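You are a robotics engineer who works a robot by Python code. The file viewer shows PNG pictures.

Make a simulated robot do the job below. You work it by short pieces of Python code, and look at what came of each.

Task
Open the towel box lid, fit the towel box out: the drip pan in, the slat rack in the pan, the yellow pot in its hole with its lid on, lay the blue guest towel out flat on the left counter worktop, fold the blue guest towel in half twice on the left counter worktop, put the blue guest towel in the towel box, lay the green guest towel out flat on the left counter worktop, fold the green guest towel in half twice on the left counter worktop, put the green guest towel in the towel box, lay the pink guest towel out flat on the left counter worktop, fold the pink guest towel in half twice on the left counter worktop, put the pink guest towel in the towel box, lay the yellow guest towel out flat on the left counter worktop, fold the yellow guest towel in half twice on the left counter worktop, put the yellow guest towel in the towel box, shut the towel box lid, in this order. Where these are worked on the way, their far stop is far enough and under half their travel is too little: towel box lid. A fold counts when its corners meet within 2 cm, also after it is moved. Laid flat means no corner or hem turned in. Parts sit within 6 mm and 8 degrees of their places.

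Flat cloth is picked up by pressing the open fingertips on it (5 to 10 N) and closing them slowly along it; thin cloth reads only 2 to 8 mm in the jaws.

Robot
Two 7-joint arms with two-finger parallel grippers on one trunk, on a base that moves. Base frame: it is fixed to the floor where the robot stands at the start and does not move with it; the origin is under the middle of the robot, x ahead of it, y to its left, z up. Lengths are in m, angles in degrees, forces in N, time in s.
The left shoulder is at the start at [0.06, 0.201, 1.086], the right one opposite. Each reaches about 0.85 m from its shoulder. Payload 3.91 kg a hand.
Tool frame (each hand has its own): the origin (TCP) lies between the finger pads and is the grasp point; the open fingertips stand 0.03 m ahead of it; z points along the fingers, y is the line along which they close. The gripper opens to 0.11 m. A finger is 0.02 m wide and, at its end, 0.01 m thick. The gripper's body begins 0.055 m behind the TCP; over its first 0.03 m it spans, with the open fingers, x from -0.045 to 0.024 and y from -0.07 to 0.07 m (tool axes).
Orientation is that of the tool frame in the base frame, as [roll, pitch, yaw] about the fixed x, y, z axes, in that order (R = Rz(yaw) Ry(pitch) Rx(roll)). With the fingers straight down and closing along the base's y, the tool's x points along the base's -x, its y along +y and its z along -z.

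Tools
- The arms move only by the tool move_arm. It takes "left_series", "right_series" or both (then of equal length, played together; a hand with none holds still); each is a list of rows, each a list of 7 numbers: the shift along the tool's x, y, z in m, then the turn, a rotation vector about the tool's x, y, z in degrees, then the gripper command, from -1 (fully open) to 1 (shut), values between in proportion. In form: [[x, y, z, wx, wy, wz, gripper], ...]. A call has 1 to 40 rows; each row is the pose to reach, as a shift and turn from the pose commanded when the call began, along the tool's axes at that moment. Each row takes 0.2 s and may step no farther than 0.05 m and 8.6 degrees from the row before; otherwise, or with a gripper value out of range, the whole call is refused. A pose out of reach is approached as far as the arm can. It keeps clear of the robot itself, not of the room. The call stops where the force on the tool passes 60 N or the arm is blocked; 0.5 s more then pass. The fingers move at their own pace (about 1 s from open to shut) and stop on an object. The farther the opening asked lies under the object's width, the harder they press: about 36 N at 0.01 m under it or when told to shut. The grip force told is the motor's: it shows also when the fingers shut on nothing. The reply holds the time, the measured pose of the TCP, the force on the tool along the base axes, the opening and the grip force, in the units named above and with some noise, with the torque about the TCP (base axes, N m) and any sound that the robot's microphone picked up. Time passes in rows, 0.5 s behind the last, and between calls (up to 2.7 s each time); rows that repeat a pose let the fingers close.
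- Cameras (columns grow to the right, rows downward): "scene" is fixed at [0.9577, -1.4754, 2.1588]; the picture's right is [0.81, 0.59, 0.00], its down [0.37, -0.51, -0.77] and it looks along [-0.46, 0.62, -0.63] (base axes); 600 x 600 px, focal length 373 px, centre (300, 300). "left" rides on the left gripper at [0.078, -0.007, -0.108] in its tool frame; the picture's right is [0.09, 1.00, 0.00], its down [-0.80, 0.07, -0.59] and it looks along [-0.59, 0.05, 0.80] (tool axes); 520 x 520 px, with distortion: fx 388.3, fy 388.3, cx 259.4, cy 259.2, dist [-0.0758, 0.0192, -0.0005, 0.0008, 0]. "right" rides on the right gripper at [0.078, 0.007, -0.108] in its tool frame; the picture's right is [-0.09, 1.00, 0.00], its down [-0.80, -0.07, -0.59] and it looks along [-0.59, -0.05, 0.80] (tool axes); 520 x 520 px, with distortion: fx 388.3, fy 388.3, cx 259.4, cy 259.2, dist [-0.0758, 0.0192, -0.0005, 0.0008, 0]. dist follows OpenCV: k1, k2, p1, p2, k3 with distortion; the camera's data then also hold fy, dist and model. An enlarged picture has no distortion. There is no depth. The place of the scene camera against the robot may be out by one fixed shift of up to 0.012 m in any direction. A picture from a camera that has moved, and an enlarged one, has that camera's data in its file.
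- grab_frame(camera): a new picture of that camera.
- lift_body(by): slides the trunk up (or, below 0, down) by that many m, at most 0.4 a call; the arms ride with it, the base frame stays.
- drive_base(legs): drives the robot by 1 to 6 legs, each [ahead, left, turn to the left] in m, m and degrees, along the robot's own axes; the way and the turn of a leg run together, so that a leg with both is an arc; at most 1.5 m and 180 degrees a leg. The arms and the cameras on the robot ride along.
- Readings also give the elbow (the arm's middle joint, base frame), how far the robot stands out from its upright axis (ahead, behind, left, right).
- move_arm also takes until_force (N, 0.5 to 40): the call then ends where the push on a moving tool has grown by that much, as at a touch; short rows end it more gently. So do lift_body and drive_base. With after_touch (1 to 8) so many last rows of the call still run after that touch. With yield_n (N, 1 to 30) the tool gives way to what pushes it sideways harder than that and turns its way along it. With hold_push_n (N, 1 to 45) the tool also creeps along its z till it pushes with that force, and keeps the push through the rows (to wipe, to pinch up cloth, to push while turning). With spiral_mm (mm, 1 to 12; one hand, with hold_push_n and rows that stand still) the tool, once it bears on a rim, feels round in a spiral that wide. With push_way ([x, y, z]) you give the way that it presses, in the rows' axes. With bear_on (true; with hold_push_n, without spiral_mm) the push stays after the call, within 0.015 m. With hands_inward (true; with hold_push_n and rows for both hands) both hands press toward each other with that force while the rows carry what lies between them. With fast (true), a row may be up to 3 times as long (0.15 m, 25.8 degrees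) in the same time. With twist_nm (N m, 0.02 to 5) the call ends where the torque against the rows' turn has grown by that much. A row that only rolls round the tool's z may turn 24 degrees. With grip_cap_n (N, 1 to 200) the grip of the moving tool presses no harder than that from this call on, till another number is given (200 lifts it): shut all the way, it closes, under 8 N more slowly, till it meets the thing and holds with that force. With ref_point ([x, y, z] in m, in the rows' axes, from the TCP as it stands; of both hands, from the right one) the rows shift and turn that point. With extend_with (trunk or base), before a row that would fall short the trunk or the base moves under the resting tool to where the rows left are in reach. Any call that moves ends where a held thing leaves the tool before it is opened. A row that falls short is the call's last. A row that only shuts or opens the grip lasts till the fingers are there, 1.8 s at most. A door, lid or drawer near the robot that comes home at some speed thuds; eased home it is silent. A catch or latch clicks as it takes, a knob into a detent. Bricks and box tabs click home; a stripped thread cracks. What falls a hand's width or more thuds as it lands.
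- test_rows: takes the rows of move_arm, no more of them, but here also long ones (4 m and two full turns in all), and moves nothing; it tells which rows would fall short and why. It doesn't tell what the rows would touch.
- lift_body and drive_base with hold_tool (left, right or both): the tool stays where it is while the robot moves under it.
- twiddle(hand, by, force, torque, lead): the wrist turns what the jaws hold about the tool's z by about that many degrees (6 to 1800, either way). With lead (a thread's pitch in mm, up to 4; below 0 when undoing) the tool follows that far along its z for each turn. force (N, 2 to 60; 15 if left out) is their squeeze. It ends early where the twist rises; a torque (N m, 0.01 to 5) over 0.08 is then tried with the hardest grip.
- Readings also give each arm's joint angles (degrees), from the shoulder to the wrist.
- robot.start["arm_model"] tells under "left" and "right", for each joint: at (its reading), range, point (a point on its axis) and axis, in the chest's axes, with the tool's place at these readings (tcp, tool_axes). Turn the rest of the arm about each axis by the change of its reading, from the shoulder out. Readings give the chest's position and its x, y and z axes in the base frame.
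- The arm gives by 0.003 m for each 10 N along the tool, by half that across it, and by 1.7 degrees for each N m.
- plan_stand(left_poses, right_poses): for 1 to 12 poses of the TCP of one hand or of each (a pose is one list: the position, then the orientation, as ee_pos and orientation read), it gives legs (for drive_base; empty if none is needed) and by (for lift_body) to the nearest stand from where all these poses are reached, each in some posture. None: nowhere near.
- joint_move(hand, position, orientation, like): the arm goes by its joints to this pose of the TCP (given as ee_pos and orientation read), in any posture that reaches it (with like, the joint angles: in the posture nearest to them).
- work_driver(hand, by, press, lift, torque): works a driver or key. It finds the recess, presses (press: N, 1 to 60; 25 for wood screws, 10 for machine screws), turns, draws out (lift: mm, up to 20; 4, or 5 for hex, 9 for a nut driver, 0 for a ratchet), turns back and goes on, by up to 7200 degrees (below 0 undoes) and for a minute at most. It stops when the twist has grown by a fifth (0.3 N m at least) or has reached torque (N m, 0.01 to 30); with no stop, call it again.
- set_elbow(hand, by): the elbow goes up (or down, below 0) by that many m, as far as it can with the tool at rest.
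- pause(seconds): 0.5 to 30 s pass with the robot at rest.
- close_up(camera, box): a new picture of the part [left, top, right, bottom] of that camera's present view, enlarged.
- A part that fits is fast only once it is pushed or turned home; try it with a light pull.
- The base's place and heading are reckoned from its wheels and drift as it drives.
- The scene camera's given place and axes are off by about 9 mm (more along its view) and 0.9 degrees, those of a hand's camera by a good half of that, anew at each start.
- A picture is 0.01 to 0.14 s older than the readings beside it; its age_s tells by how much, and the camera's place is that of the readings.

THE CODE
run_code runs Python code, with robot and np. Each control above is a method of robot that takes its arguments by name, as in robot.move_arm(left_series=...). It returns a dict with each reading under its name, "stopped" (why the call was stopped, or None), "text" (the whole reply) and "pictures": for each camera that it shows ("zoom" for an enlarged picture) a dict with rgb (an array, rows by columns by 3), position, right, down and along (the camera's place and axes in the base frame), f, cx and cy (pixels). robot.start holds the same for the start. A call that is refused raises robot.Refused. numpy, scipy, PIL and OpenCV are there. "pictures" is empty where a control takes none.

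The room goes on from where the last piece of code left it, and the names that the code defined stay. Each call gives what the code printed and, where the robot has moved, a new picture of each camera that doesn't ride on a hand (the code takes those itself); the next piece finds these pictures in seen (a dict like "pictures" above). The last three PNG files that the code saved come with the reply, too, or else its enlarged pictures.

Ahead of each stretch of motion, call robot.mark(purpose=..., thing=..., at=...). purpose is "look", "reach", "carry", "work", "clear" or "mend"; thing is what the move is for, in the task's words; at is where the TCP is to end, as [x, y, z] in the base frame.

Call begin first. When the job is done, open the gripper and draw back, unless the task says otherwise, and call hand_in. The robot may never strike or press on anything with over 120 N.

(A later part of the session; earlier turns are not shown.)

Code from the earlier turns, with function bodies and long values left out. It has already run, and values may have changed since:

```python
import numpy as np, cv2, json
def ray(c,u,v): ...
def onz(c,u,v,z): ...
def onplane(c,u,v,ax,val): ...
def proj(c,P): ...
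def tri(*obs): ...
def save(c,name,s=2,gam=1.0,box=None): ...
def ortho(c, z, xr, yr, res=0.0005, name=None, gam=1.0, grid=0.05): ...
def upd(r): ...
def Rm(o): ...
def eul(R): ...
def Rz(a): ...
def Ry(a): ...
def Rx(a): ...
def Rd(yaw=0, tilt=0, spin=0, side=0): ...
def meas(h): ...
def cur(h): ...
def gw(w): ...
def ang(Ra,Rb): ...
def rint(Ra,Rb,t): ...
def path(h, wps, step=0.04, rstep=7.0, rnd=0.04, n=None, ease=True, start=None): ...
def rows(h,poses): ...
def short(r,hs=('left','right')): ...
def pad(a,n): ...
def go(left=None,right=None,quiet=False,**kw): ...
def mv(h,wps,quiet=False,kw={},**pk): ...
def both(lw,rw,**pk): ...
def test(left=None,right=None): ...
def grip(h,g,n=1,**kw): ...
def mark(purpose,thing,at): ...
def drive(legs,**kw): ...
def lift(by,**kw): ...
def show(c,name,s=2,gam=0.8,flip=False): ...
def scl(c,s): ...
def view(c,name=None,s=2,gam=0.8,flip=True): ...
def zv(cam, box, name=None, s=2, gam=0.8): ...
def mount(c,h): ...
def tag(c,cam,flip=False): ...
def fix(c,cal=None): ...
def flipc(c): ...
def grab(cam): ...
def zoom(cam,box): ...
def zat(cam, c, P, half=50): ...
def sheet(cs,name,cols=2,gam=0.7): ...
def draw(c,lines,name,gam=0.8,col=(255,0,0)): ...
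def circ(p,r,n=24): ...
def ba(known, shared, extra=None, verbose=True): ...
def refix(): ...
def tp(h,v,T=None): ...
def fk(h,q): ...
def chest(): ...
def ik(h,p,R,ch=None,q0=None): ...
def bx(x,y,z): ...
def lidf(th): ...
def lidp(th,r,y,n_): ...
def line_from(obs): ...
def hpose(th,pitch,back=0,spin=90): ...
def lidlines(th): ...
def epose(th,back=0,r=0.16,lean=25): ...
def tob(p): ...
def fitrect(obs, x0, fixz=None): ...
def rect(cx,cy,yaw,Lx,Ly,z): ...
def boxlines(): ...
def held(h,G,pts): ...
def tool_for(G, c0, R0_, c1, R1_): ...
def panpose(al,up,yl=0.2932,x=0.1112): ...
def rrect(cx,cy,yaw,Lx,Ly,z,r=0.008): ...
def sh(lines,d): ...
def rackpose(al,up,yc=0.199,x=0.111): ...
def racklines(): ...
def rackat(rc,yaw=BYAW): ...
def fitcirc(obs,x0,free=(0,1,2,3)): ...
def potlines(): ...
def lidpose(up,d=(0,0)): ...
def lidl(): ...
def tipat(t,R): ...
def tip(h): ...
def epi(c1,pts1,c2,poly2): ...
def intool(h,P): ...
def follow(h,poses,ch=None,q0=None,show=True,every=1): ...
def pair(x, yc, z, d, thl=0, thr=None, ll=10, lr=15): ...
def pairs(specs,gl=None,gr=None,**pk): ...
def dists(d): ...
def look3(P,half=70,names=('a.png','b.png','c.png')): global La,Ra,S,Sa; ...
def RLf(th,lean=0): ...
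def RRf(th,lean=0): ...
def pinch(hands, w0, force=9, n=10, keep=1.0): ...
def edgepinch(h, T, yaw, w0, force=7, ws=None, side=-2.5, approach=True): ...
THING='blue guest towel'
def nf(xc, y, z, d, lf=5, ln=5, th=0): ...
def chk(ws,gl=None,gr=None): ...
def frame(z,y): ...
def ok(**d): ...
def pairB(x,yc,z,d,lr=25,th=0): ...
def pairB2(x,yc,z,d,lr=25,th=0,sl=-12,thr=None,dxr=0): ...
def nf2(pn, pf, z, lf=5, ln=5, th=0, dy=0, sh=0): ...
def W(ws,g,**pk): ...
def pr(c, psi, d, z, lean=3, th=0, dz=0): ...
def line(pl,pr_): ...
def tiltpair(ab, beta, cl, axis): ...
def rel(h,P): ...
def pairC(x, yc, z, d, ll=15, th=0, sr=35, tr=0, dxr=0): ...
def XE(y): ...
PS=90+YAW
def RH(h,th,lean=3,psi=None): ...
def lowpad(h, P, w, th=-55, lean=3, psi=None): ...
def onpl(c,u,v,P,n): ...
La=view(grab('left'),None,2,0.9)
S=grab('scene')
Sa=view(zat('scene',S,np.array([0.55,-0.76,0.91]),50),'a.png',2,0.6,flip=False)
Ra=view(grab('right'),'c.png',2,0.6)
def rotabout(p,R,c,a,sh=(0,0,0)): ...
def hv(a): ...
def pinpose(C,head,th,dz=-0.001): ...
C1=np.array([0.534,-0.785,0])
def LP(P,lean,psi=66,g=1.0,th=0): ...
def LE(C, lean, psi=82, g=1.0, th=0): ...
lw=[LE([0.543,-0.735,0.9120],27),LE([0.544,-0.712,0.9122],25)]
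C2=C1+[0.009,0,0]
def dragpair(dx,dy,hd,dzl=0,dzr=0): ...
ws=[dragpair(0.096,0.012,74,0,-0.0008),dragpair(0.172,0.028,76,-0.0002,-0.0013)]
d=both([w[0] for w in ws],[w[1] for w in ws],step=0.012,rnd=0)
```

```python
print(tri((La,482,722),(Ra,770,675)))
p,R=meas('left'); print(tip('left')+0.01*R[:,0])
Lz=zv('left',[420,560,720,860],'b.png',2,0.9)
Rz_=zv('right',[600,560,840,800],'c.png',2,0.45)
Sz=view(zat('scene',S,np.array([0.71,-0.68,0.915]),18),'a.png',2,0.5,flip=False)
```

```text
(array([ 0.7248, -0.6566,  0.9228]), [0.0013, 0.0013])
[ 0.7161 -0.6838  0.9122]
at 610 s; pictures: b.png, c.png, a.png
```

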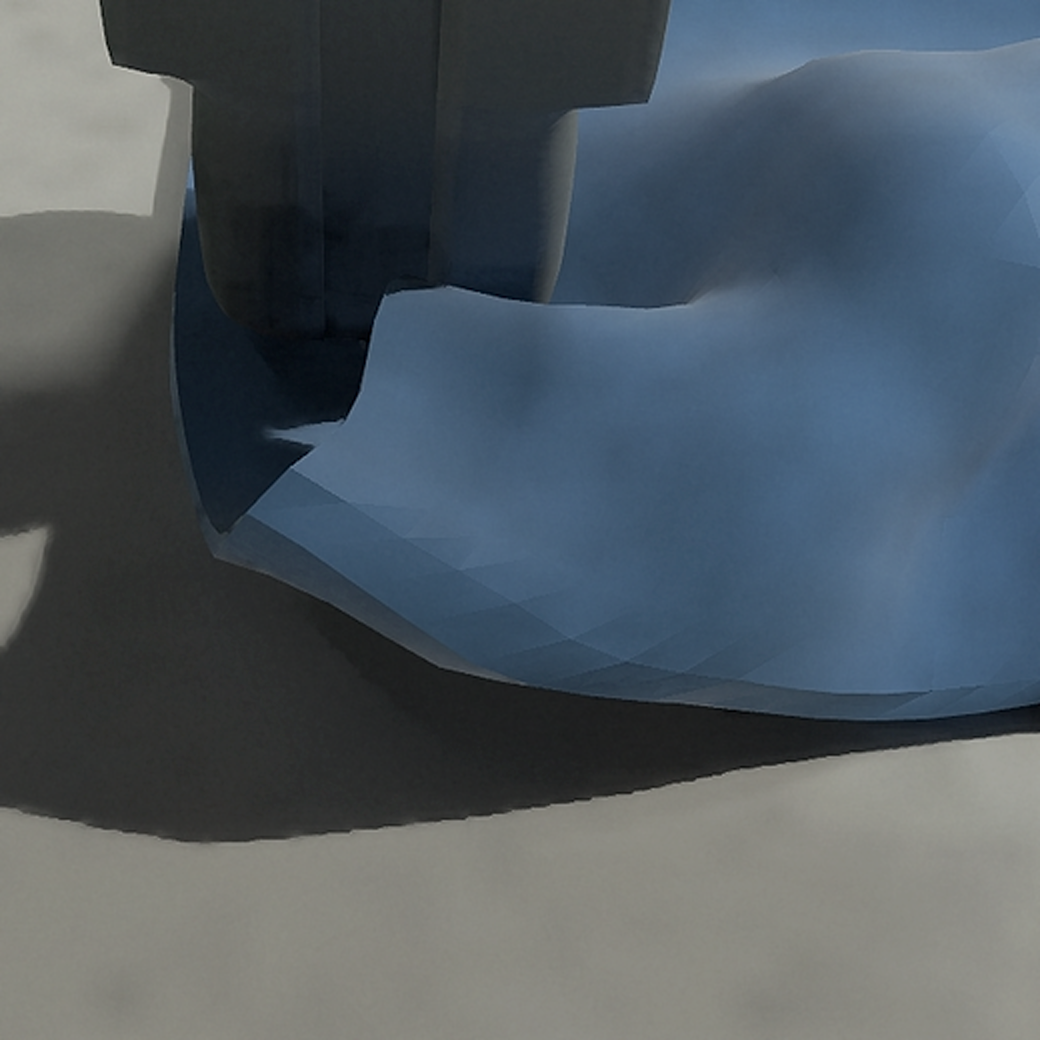

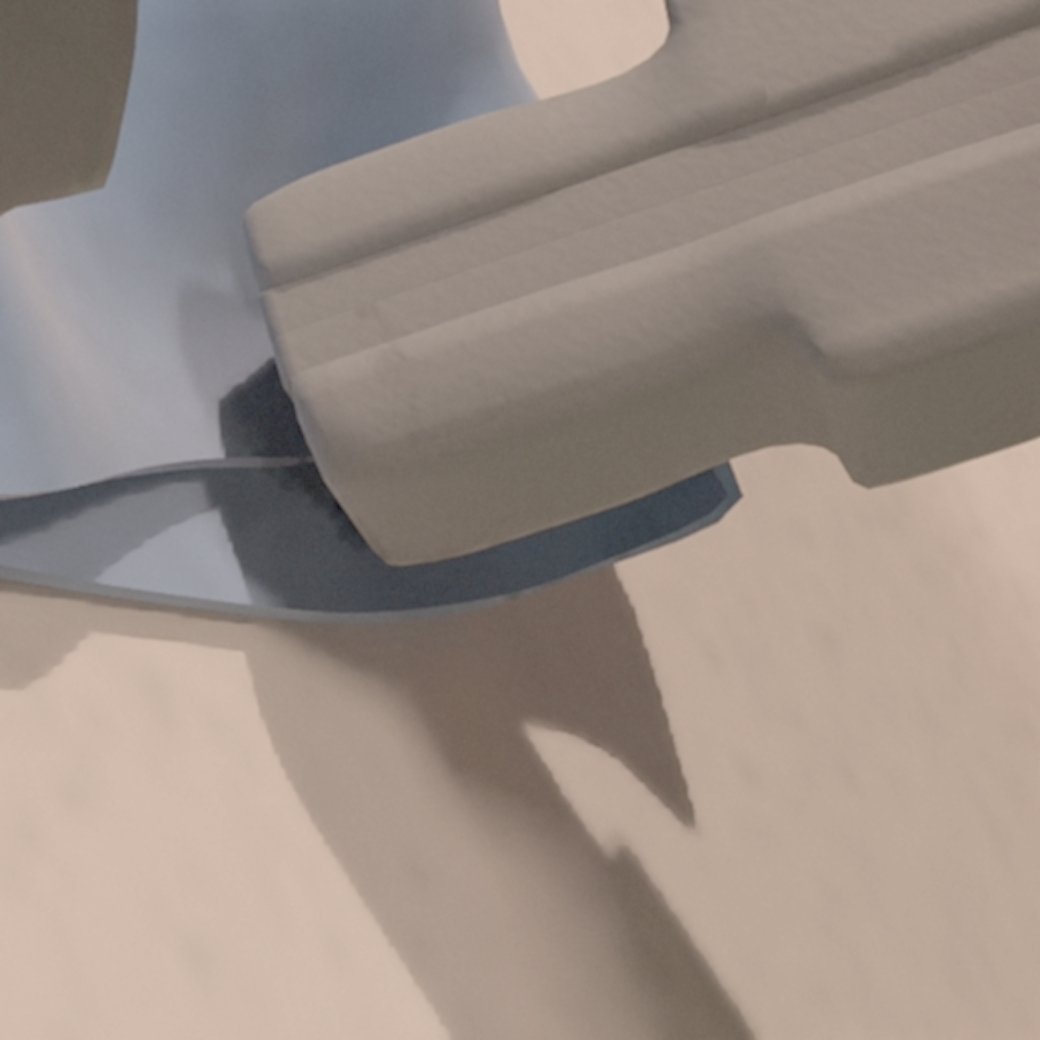

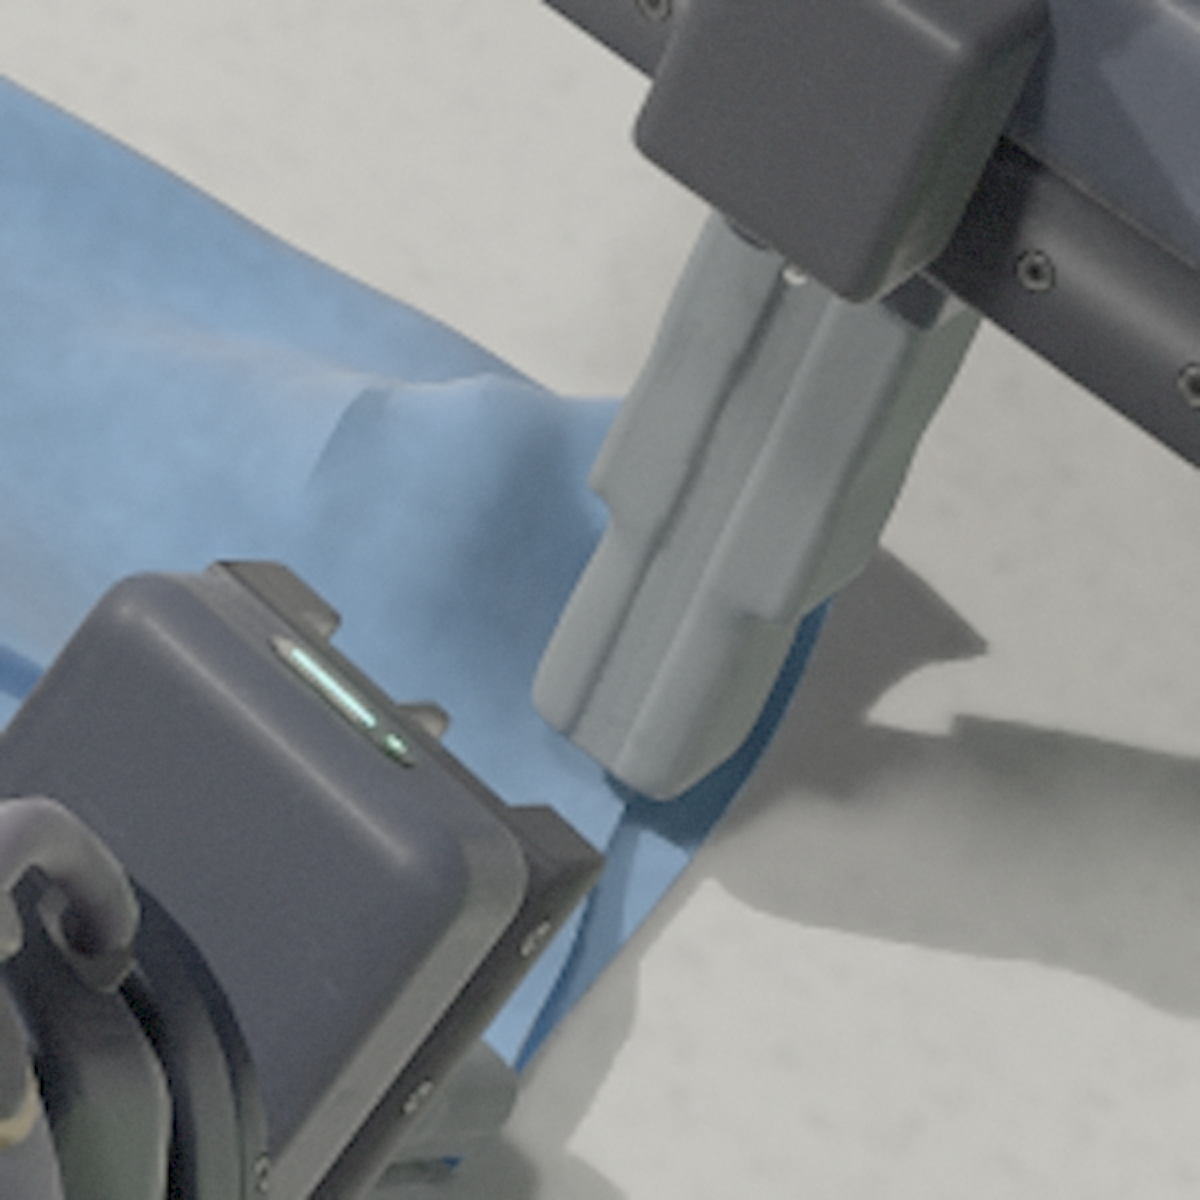

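```python
lw=[LE([0.7155,-0.682,0.9122],25),LE([0.713,-0.657,0.9125],25)]
p=path('left',lw,step=0.007,rnd=0)+[LE([0.713,-0.657,0.9100],25)]*4
if ok(left=p):
    mark('mend',THING,lw[-1][0]); go(left=p)
    Lz=zv('left',[380,460,880,960],'b.png',2,0.9)
    Rz_=zv('right',[440,480,840,880],'c.png',2,0.45)
```

```text
every row is in reach
t=612.6 stop=None
 l p=[0.7141, -0.6542, 0.9437] o=[179.9, 25.4, 81.9] F=[-0.3, -3.2, 5.8] M=[-0.09, -0.07, 0.07] w=0.0000 gf=27.8 q=[-4.4, 76.8, 33.8, 34.1, -28.2, 74.9, -74.0]
  >> left joints allow a turn about the tool's z of: [100.0, -260.0]
at 613 s; pictures: scene, b.png, c.png
```

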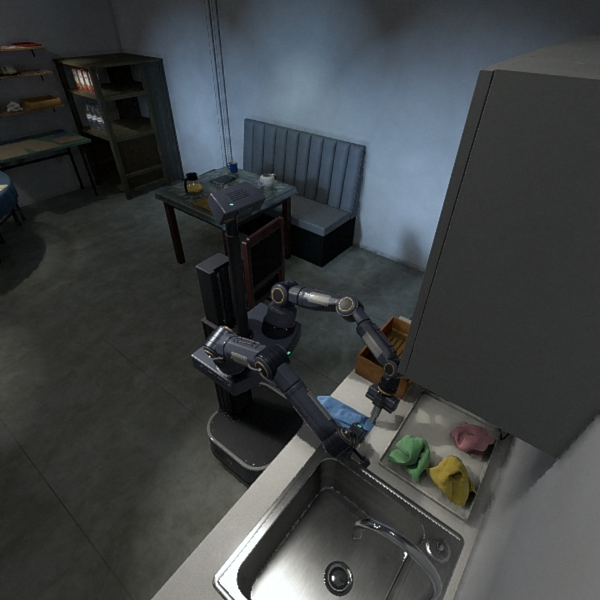

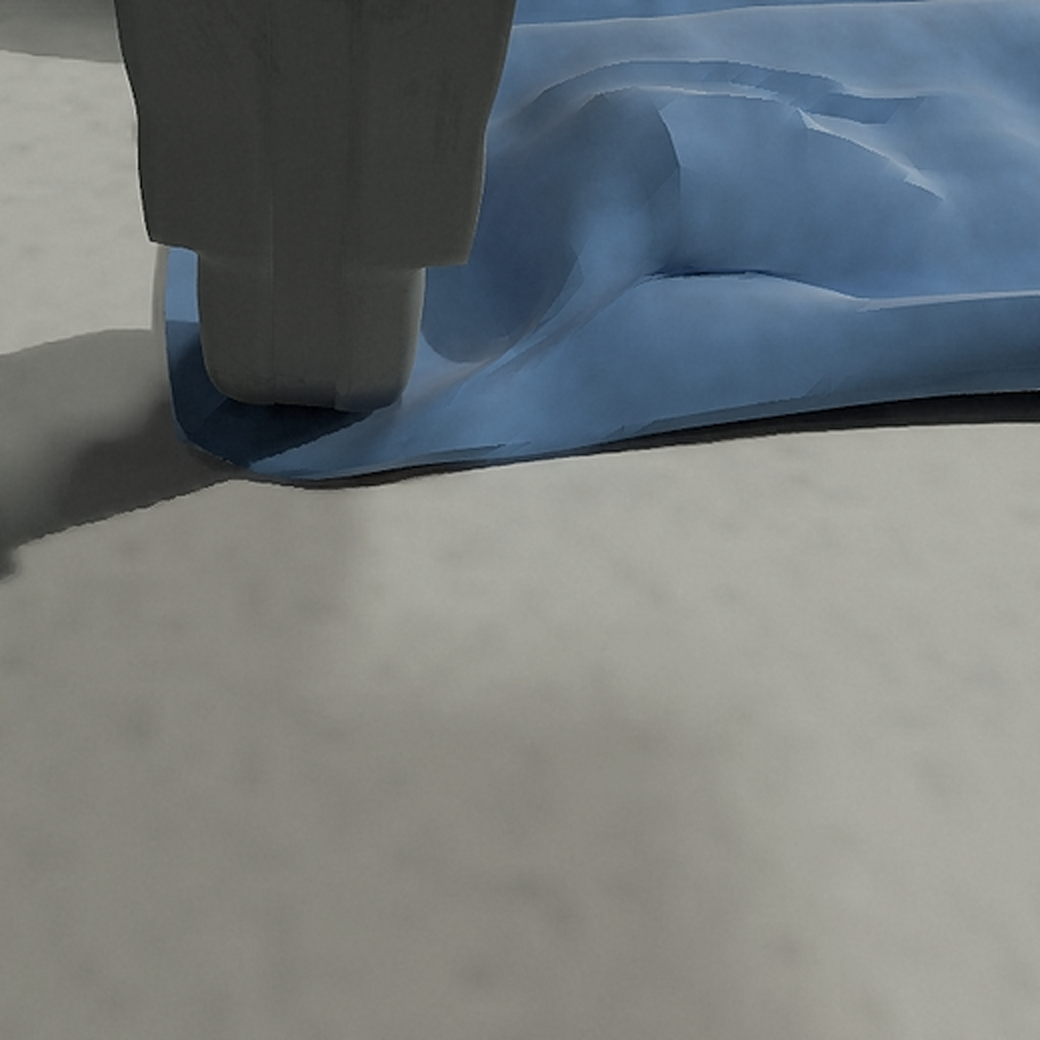

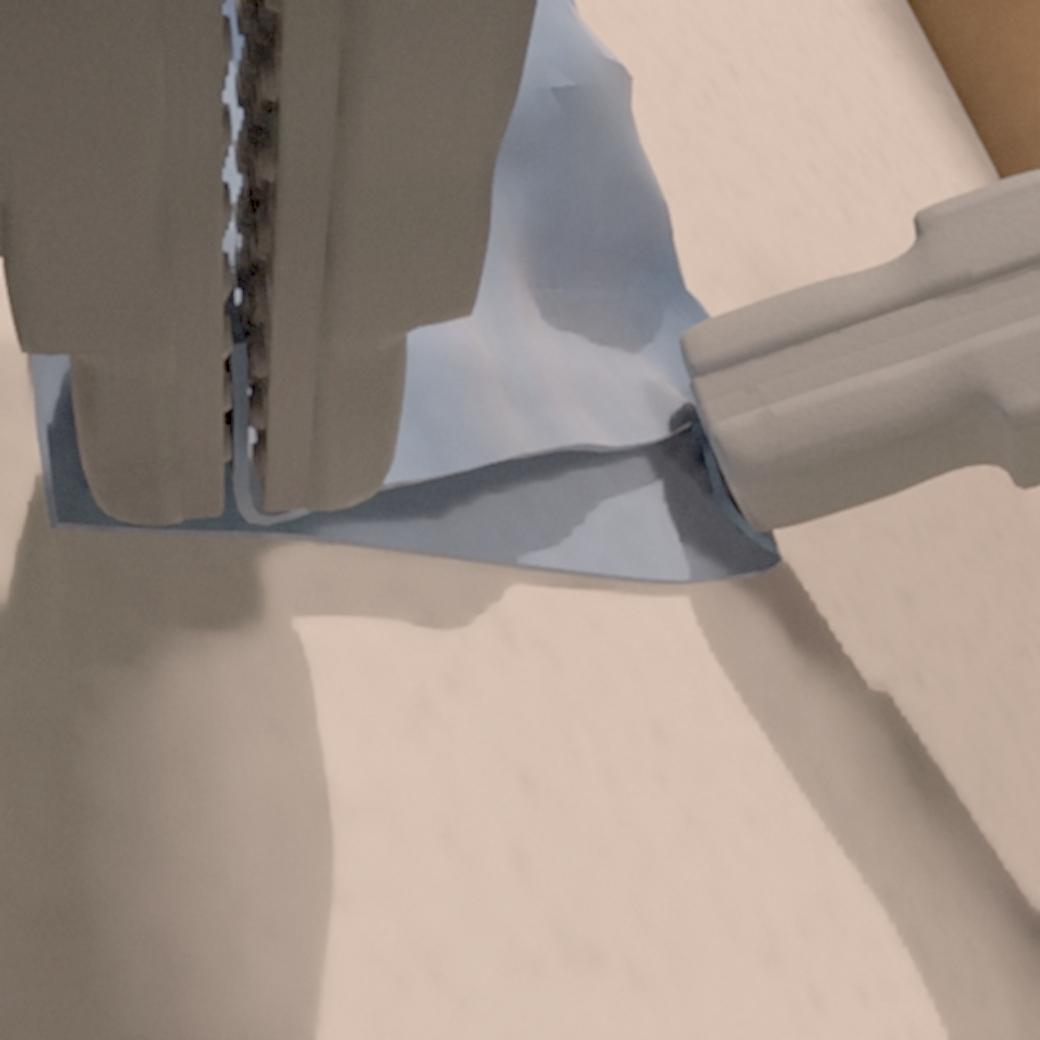

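```python
t0=tip('right'); h=hv(76)
rw=[lowpad('right',t0+[0,0,0.003],0.016,-42,3,166),lowpad('right',t0-h*0.026+[0,0,0.004],0.02,-42,3,166),lowpad('right',t0-h*0.04+[-0.005,0,0.03],0.02,-42,3,160)]
rp=[rw[0]]*3+path('right',rw[1:],start=rw[0],step=0.015,rnd=0.008)
mark('clear',THING,rw[-1][0]); go(right=rp,quiet=True)
rw=[lowpad('right',[0.60,-0.80,0.975],0.03,-42,3,125),lowpad('right',[0.47,-0.775,0.965],0.04,-45,3,PS)]
lw=[LE([0.712,-0.657,0.935],25),LE([0.66,-0.655,0.975],18,85,gw(0.01),-10),lowpad('left',[0.47,-0.655,0.965],0.04,-45,8,PS)]
d=both(lw,rw,step=0.04,rstep=7,rnd=0.03)
if ok(**d):
    mark('reach',THING,rw[-1][0]); go(**d)
    look3(np.array([0.60,-0.72,0.91]),50)
```

```text
every row is in reach
t=618.2 stop=None
 l p=[0.4636, -0.6501, 0.9995] o=[135.0, 5.7, 81.9] F=[-0.2, 0.1, 0.0] M=[0.0, -0.03, 0.01] w=0.0410 gf=0.1 q=[-47.5, 33.9, -2.3, 127.0, -105.4, 35.1, 43.4]
 r p=[0.4622, -0.7766, 1.0017] o=[-134.9, 2.2, -90.5] F=[0.9, 0.4, -0.5] M=[-0.04, 0.07, -0.07] w=0.0400 gf=0.0 q=[-73.7, 30.3, -67.8, 141.3, -9.1, -15.9, -69.3]
  >> left joints allow a turn about the tool's z of: [290.0, -130.0] | right joints allow a turn about the tool's z of: [320.0, -170.0]
at 618 s; pictures: scene, a.png, b.png, c.png
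```

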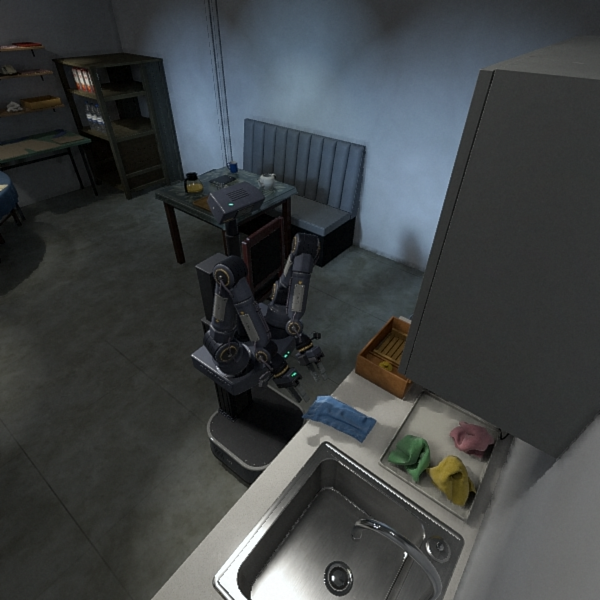

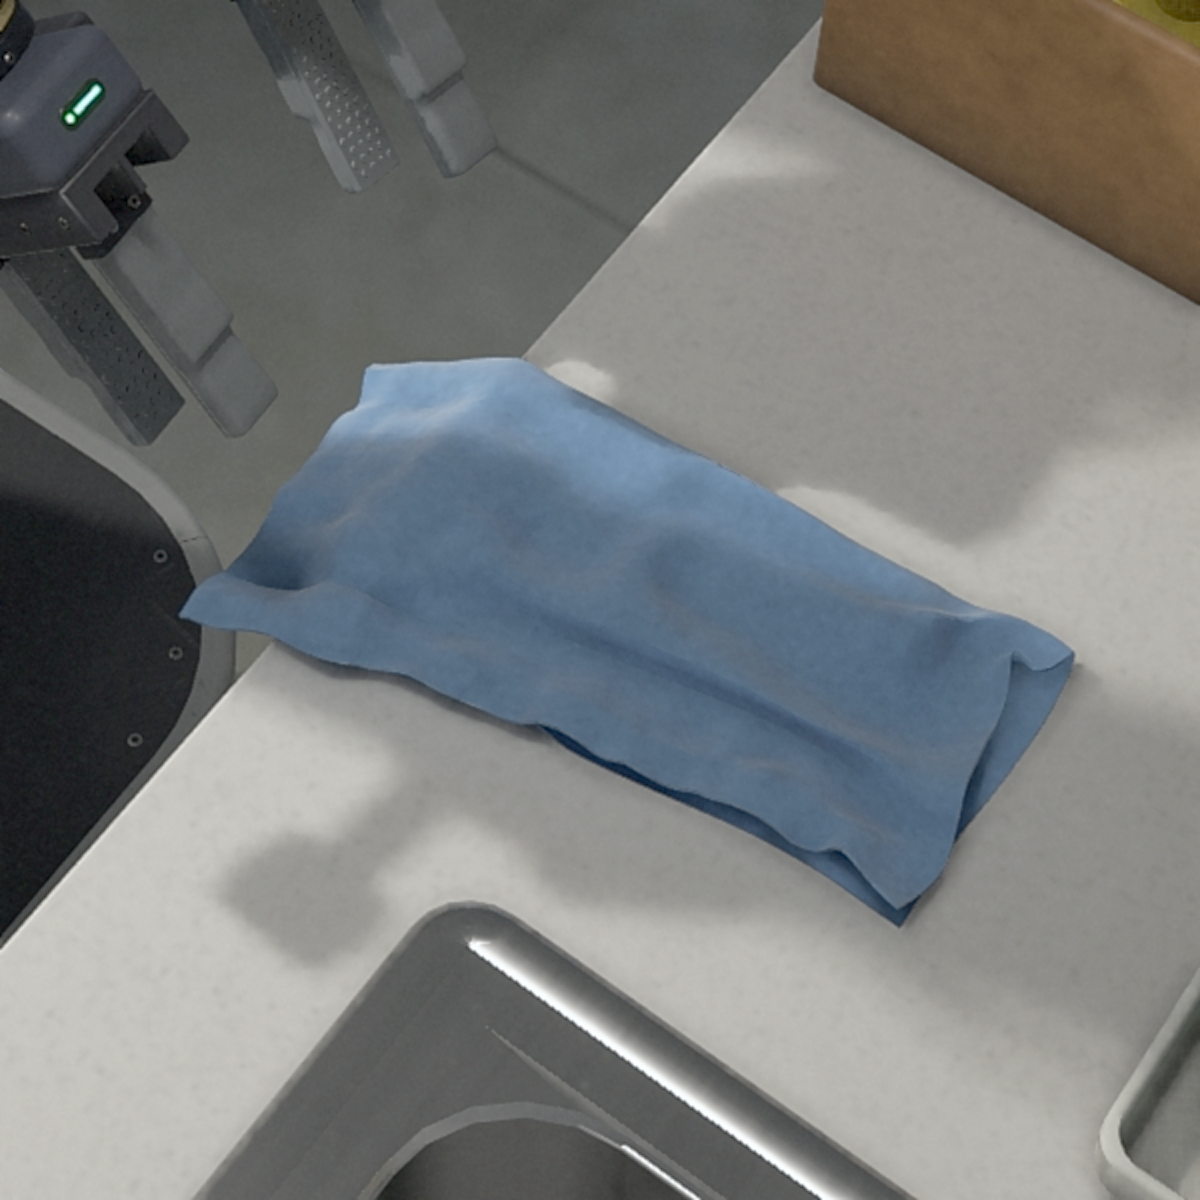

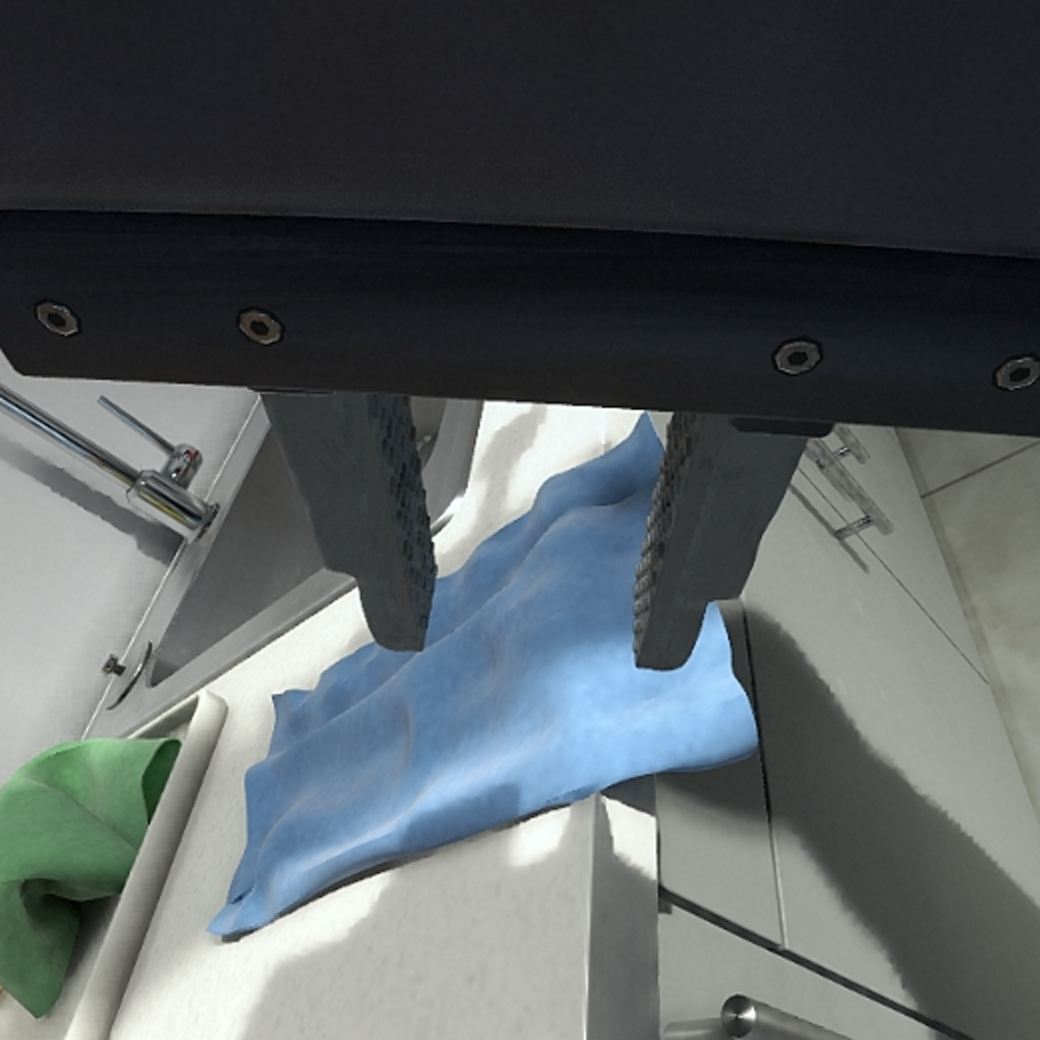

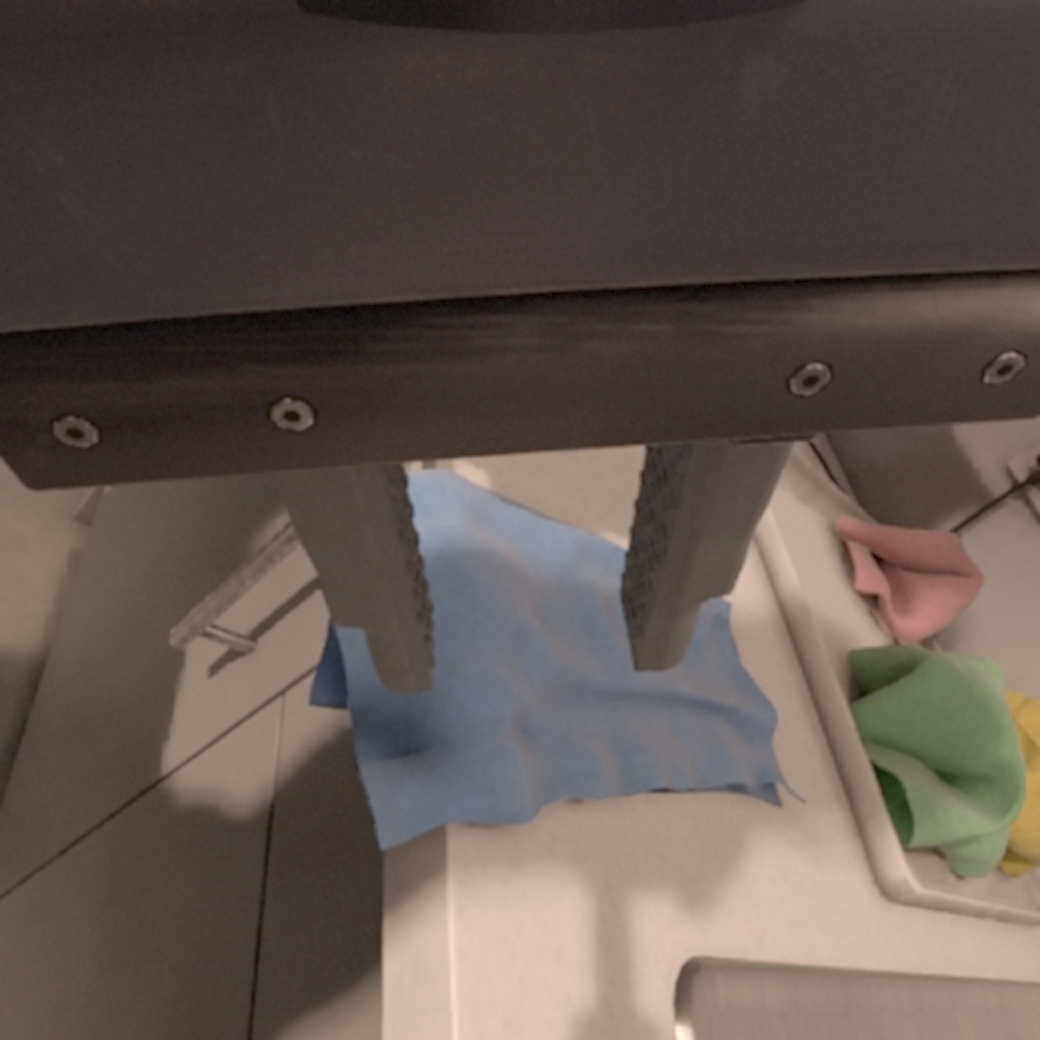

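```python
print('K1t',tri((Ra,383,849),(Sa,180,615),(La,646,412)))
print('K2t',tri((Ra,805,800),(Sa,898,908),(La,273,695)),'K2b',tri((Ra,781,806),(Sa,900,926)))
print('F1',tri((La,757,750),(Sa,366,367)),'F2',tri((La,208,930),(Sa,1075,655)))
Ra0,La0=Ra,La
rw=[lowpad('right',[0.462,-0.775,0.94],0.045,-50,3),lowpad('right',[0.455,-0.775,0.885],0.05,-52,3)]
lw=[lowpad('left',[0.462,-0.665,0.94],0.045,-50,6),lowpad('left',[0.455,-0.67,0.885],0.05,-52,5)]
d=both(lw,rw,step=0.03,rstep=7,rnd=0.02)
if ok(**d):
    mark('reach',THING,rw[-1][0]); go(**d)
    look3(np.array([0.55,-0.72,0.91]),50)
```

```text
K1t (array([ 0.4949, -0.8024,  0.9123]), [0.0042, 0.0038, 0.0018])
K2t (array([ 0.7265, -0.7628,  0.9211]), [0.0047, 0.0031, 0.004]) K2b (array([ 0.7299, -0.7586,  0.9077]), [0.0027, 0.0027])
F1 (array([ 0.4839, -0.6721,  0.882 ]), [0.0048, 0.0048]) F2 (array([ 0.7307, -0.6543,  0.9144]), [0.0016, 0.0016])
every row is in reach
t=620.0 stop=None
 l p=[0.4463, -0.6668, 0.9227] o=[128.1, 3.0, 84.0] F=[0.0, 0.1, -0.1] M=[0.0, -0.01, 0.01] w=0.0493 gf=0.0 q=[-49.9, 53.9, 0.3, 127.8, -121.7, 53.7, 70.1]
 r p=[0.4447, -0.776, 0.9242] o=[-128.0, 1.7, -90.2] F=[0.9, 0.5, -0.3] M=[-0.05, 0.07, -0.09] w=0.0508 gf=0.1 q=[-54.5, 55.9, -50.0, 148.5, -2.5, -54.6, -62.0]
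  >> left joints allow a turn about the tool's z of: [0.0, -150.0] | right joints allow a turn about the tool's z of: [160.0, 0.0]
at 620 s; pictures: scene, a.png, b.png, c.png
```

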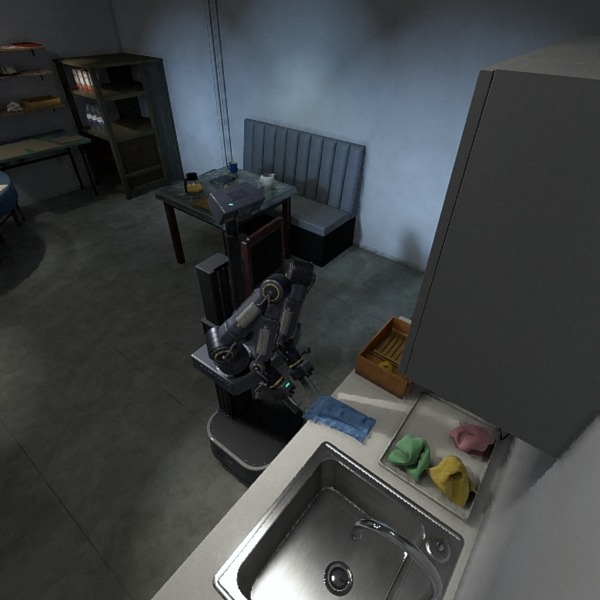

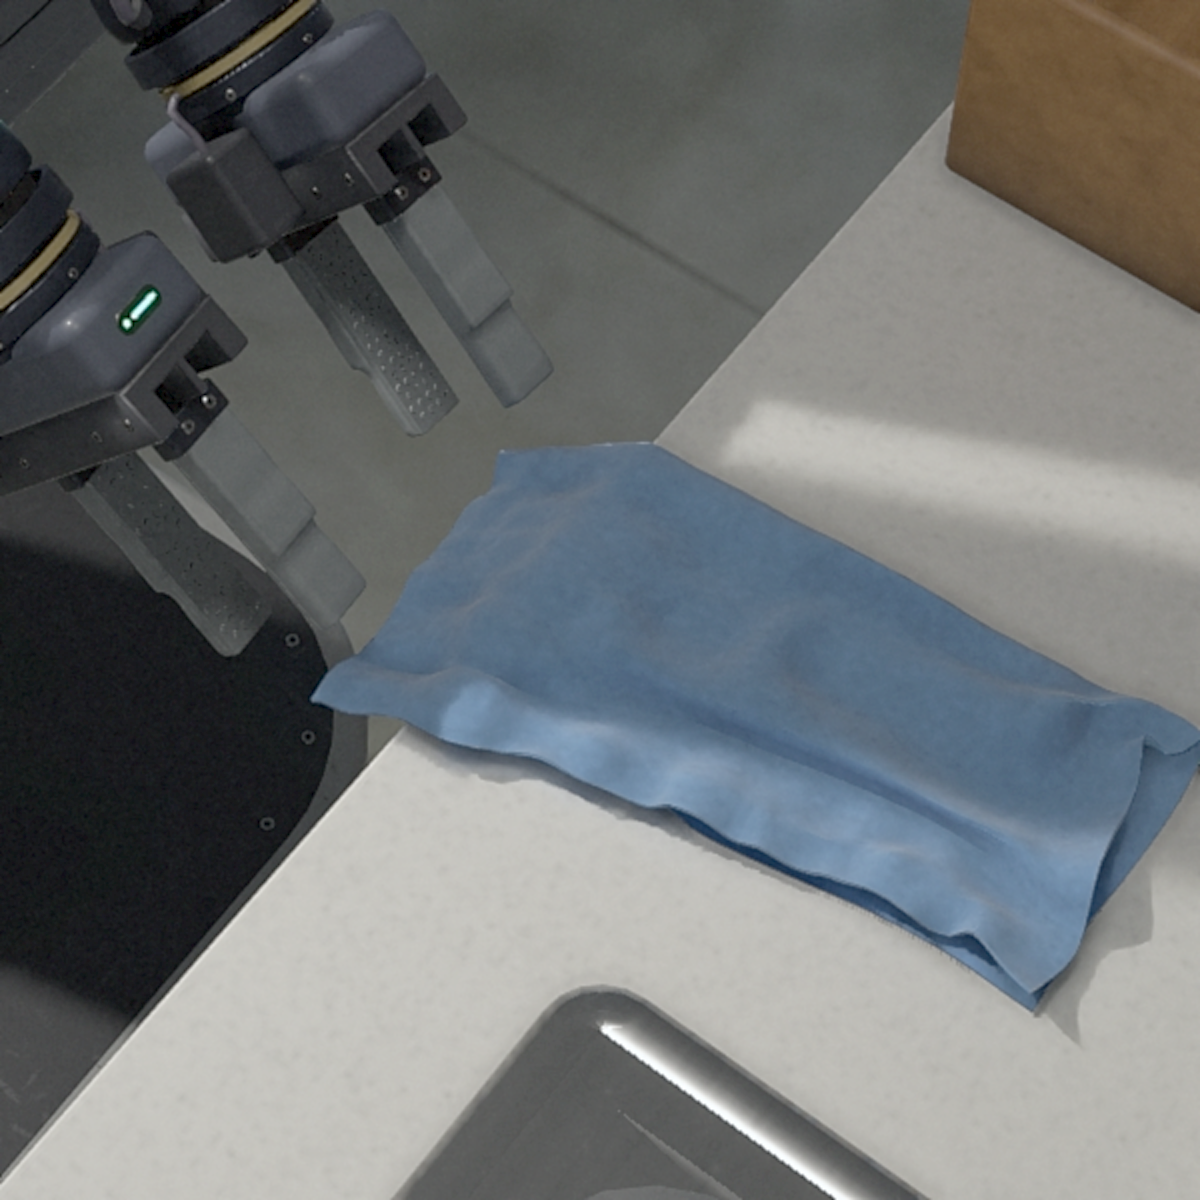

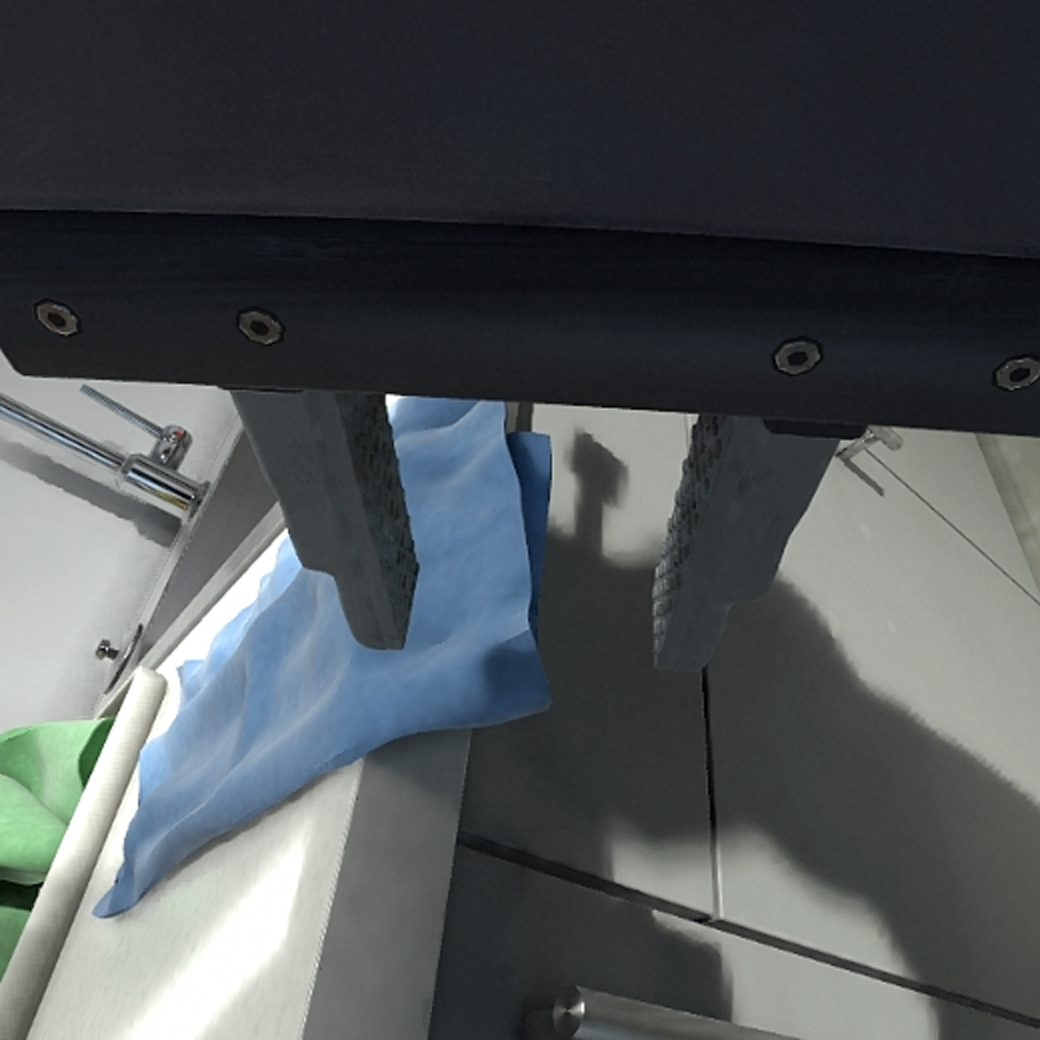

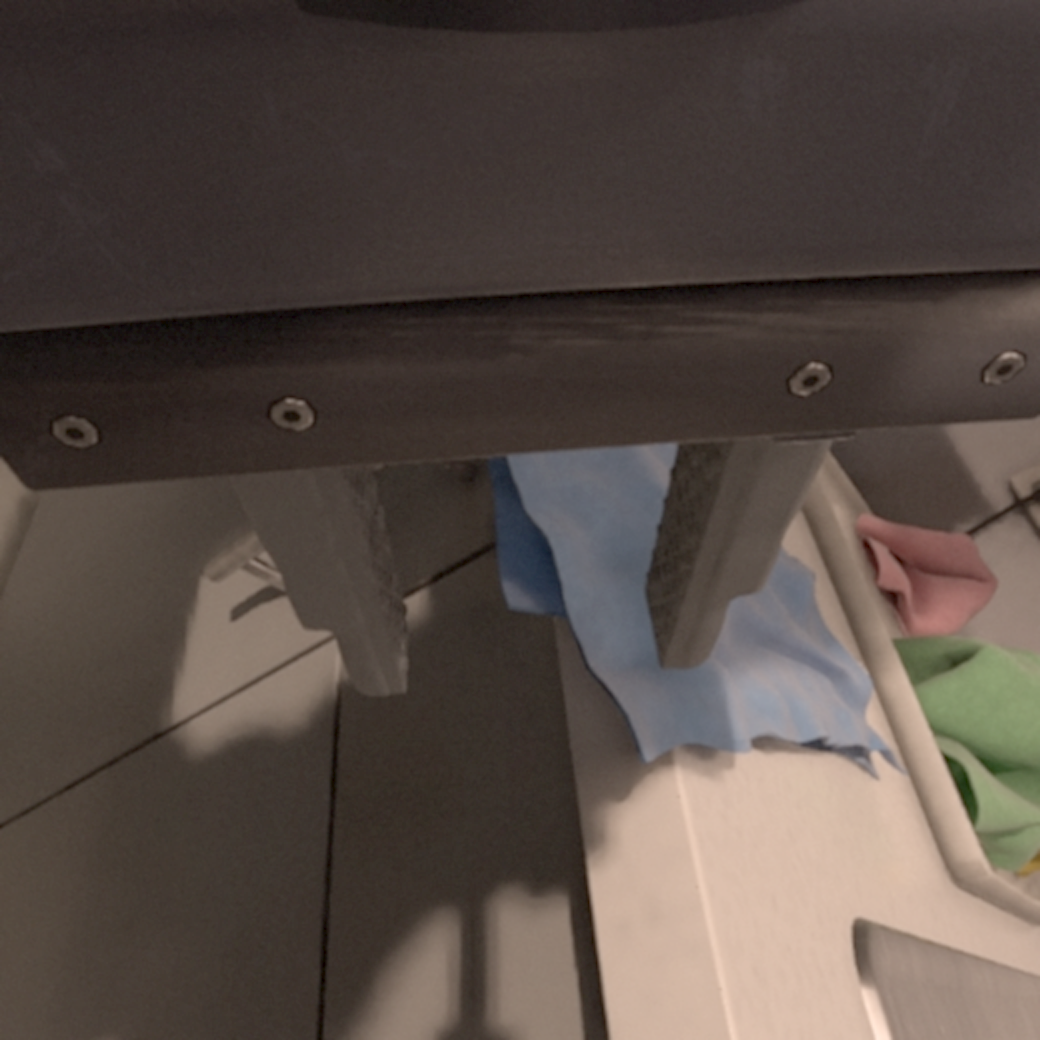

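```python
print('K1b',tri((Ra,509,609),(La,550,434)),tri((Ra,509,609),(Ra0,309,704)))
print('K1t',tri((Ra,646,761),(Ra0,383,849)),tri((Ra,646,761),(La0,646,412)))
print('F1',tri((La,550,708),(La0,757,750)),tri((La,550,708),(Sa,499,452)))
print('K2t',tri((Ra,905,773),(La0,273,695)),'K2b',tri((Ra,878,779),(Sa,1035,1013)))
Lz=zv('left',[380,380,740,740],'b.png',2,0.8)
Rz_=zv('right',[440,440,800,800],'c.png',2,0.45)
```

```text
K1b (array([ 0.4851, -0.7531,  0.8899]), [0.0002, 0.0002]) (array([ 0.4891, -0.7502,  0.8872]), [0.0, 0.0])
K1t (array([ 0.4954, -0.7979,  0.9131]), [0.0004, 0.0004]) (array([ 0.4917, -0.799 ,  0.9152]), [0.0002, 0.0002])
F1 (array([ 0.4871, -0.6668,  0.8839]), [0.0013, 0.0013]) (array([ 0.4841, -0.6702,  0.8819]), [0.0059, 0.0059])
K2t (array([ 0.7159, -0.7607,  0.9241]), [0.0001, 0.0001]) K2b (array([ 0.7307, -0.7585,  0.9079]), [0.0031, 0.0031])
at 620 s; pictures: b.png, c.png
```

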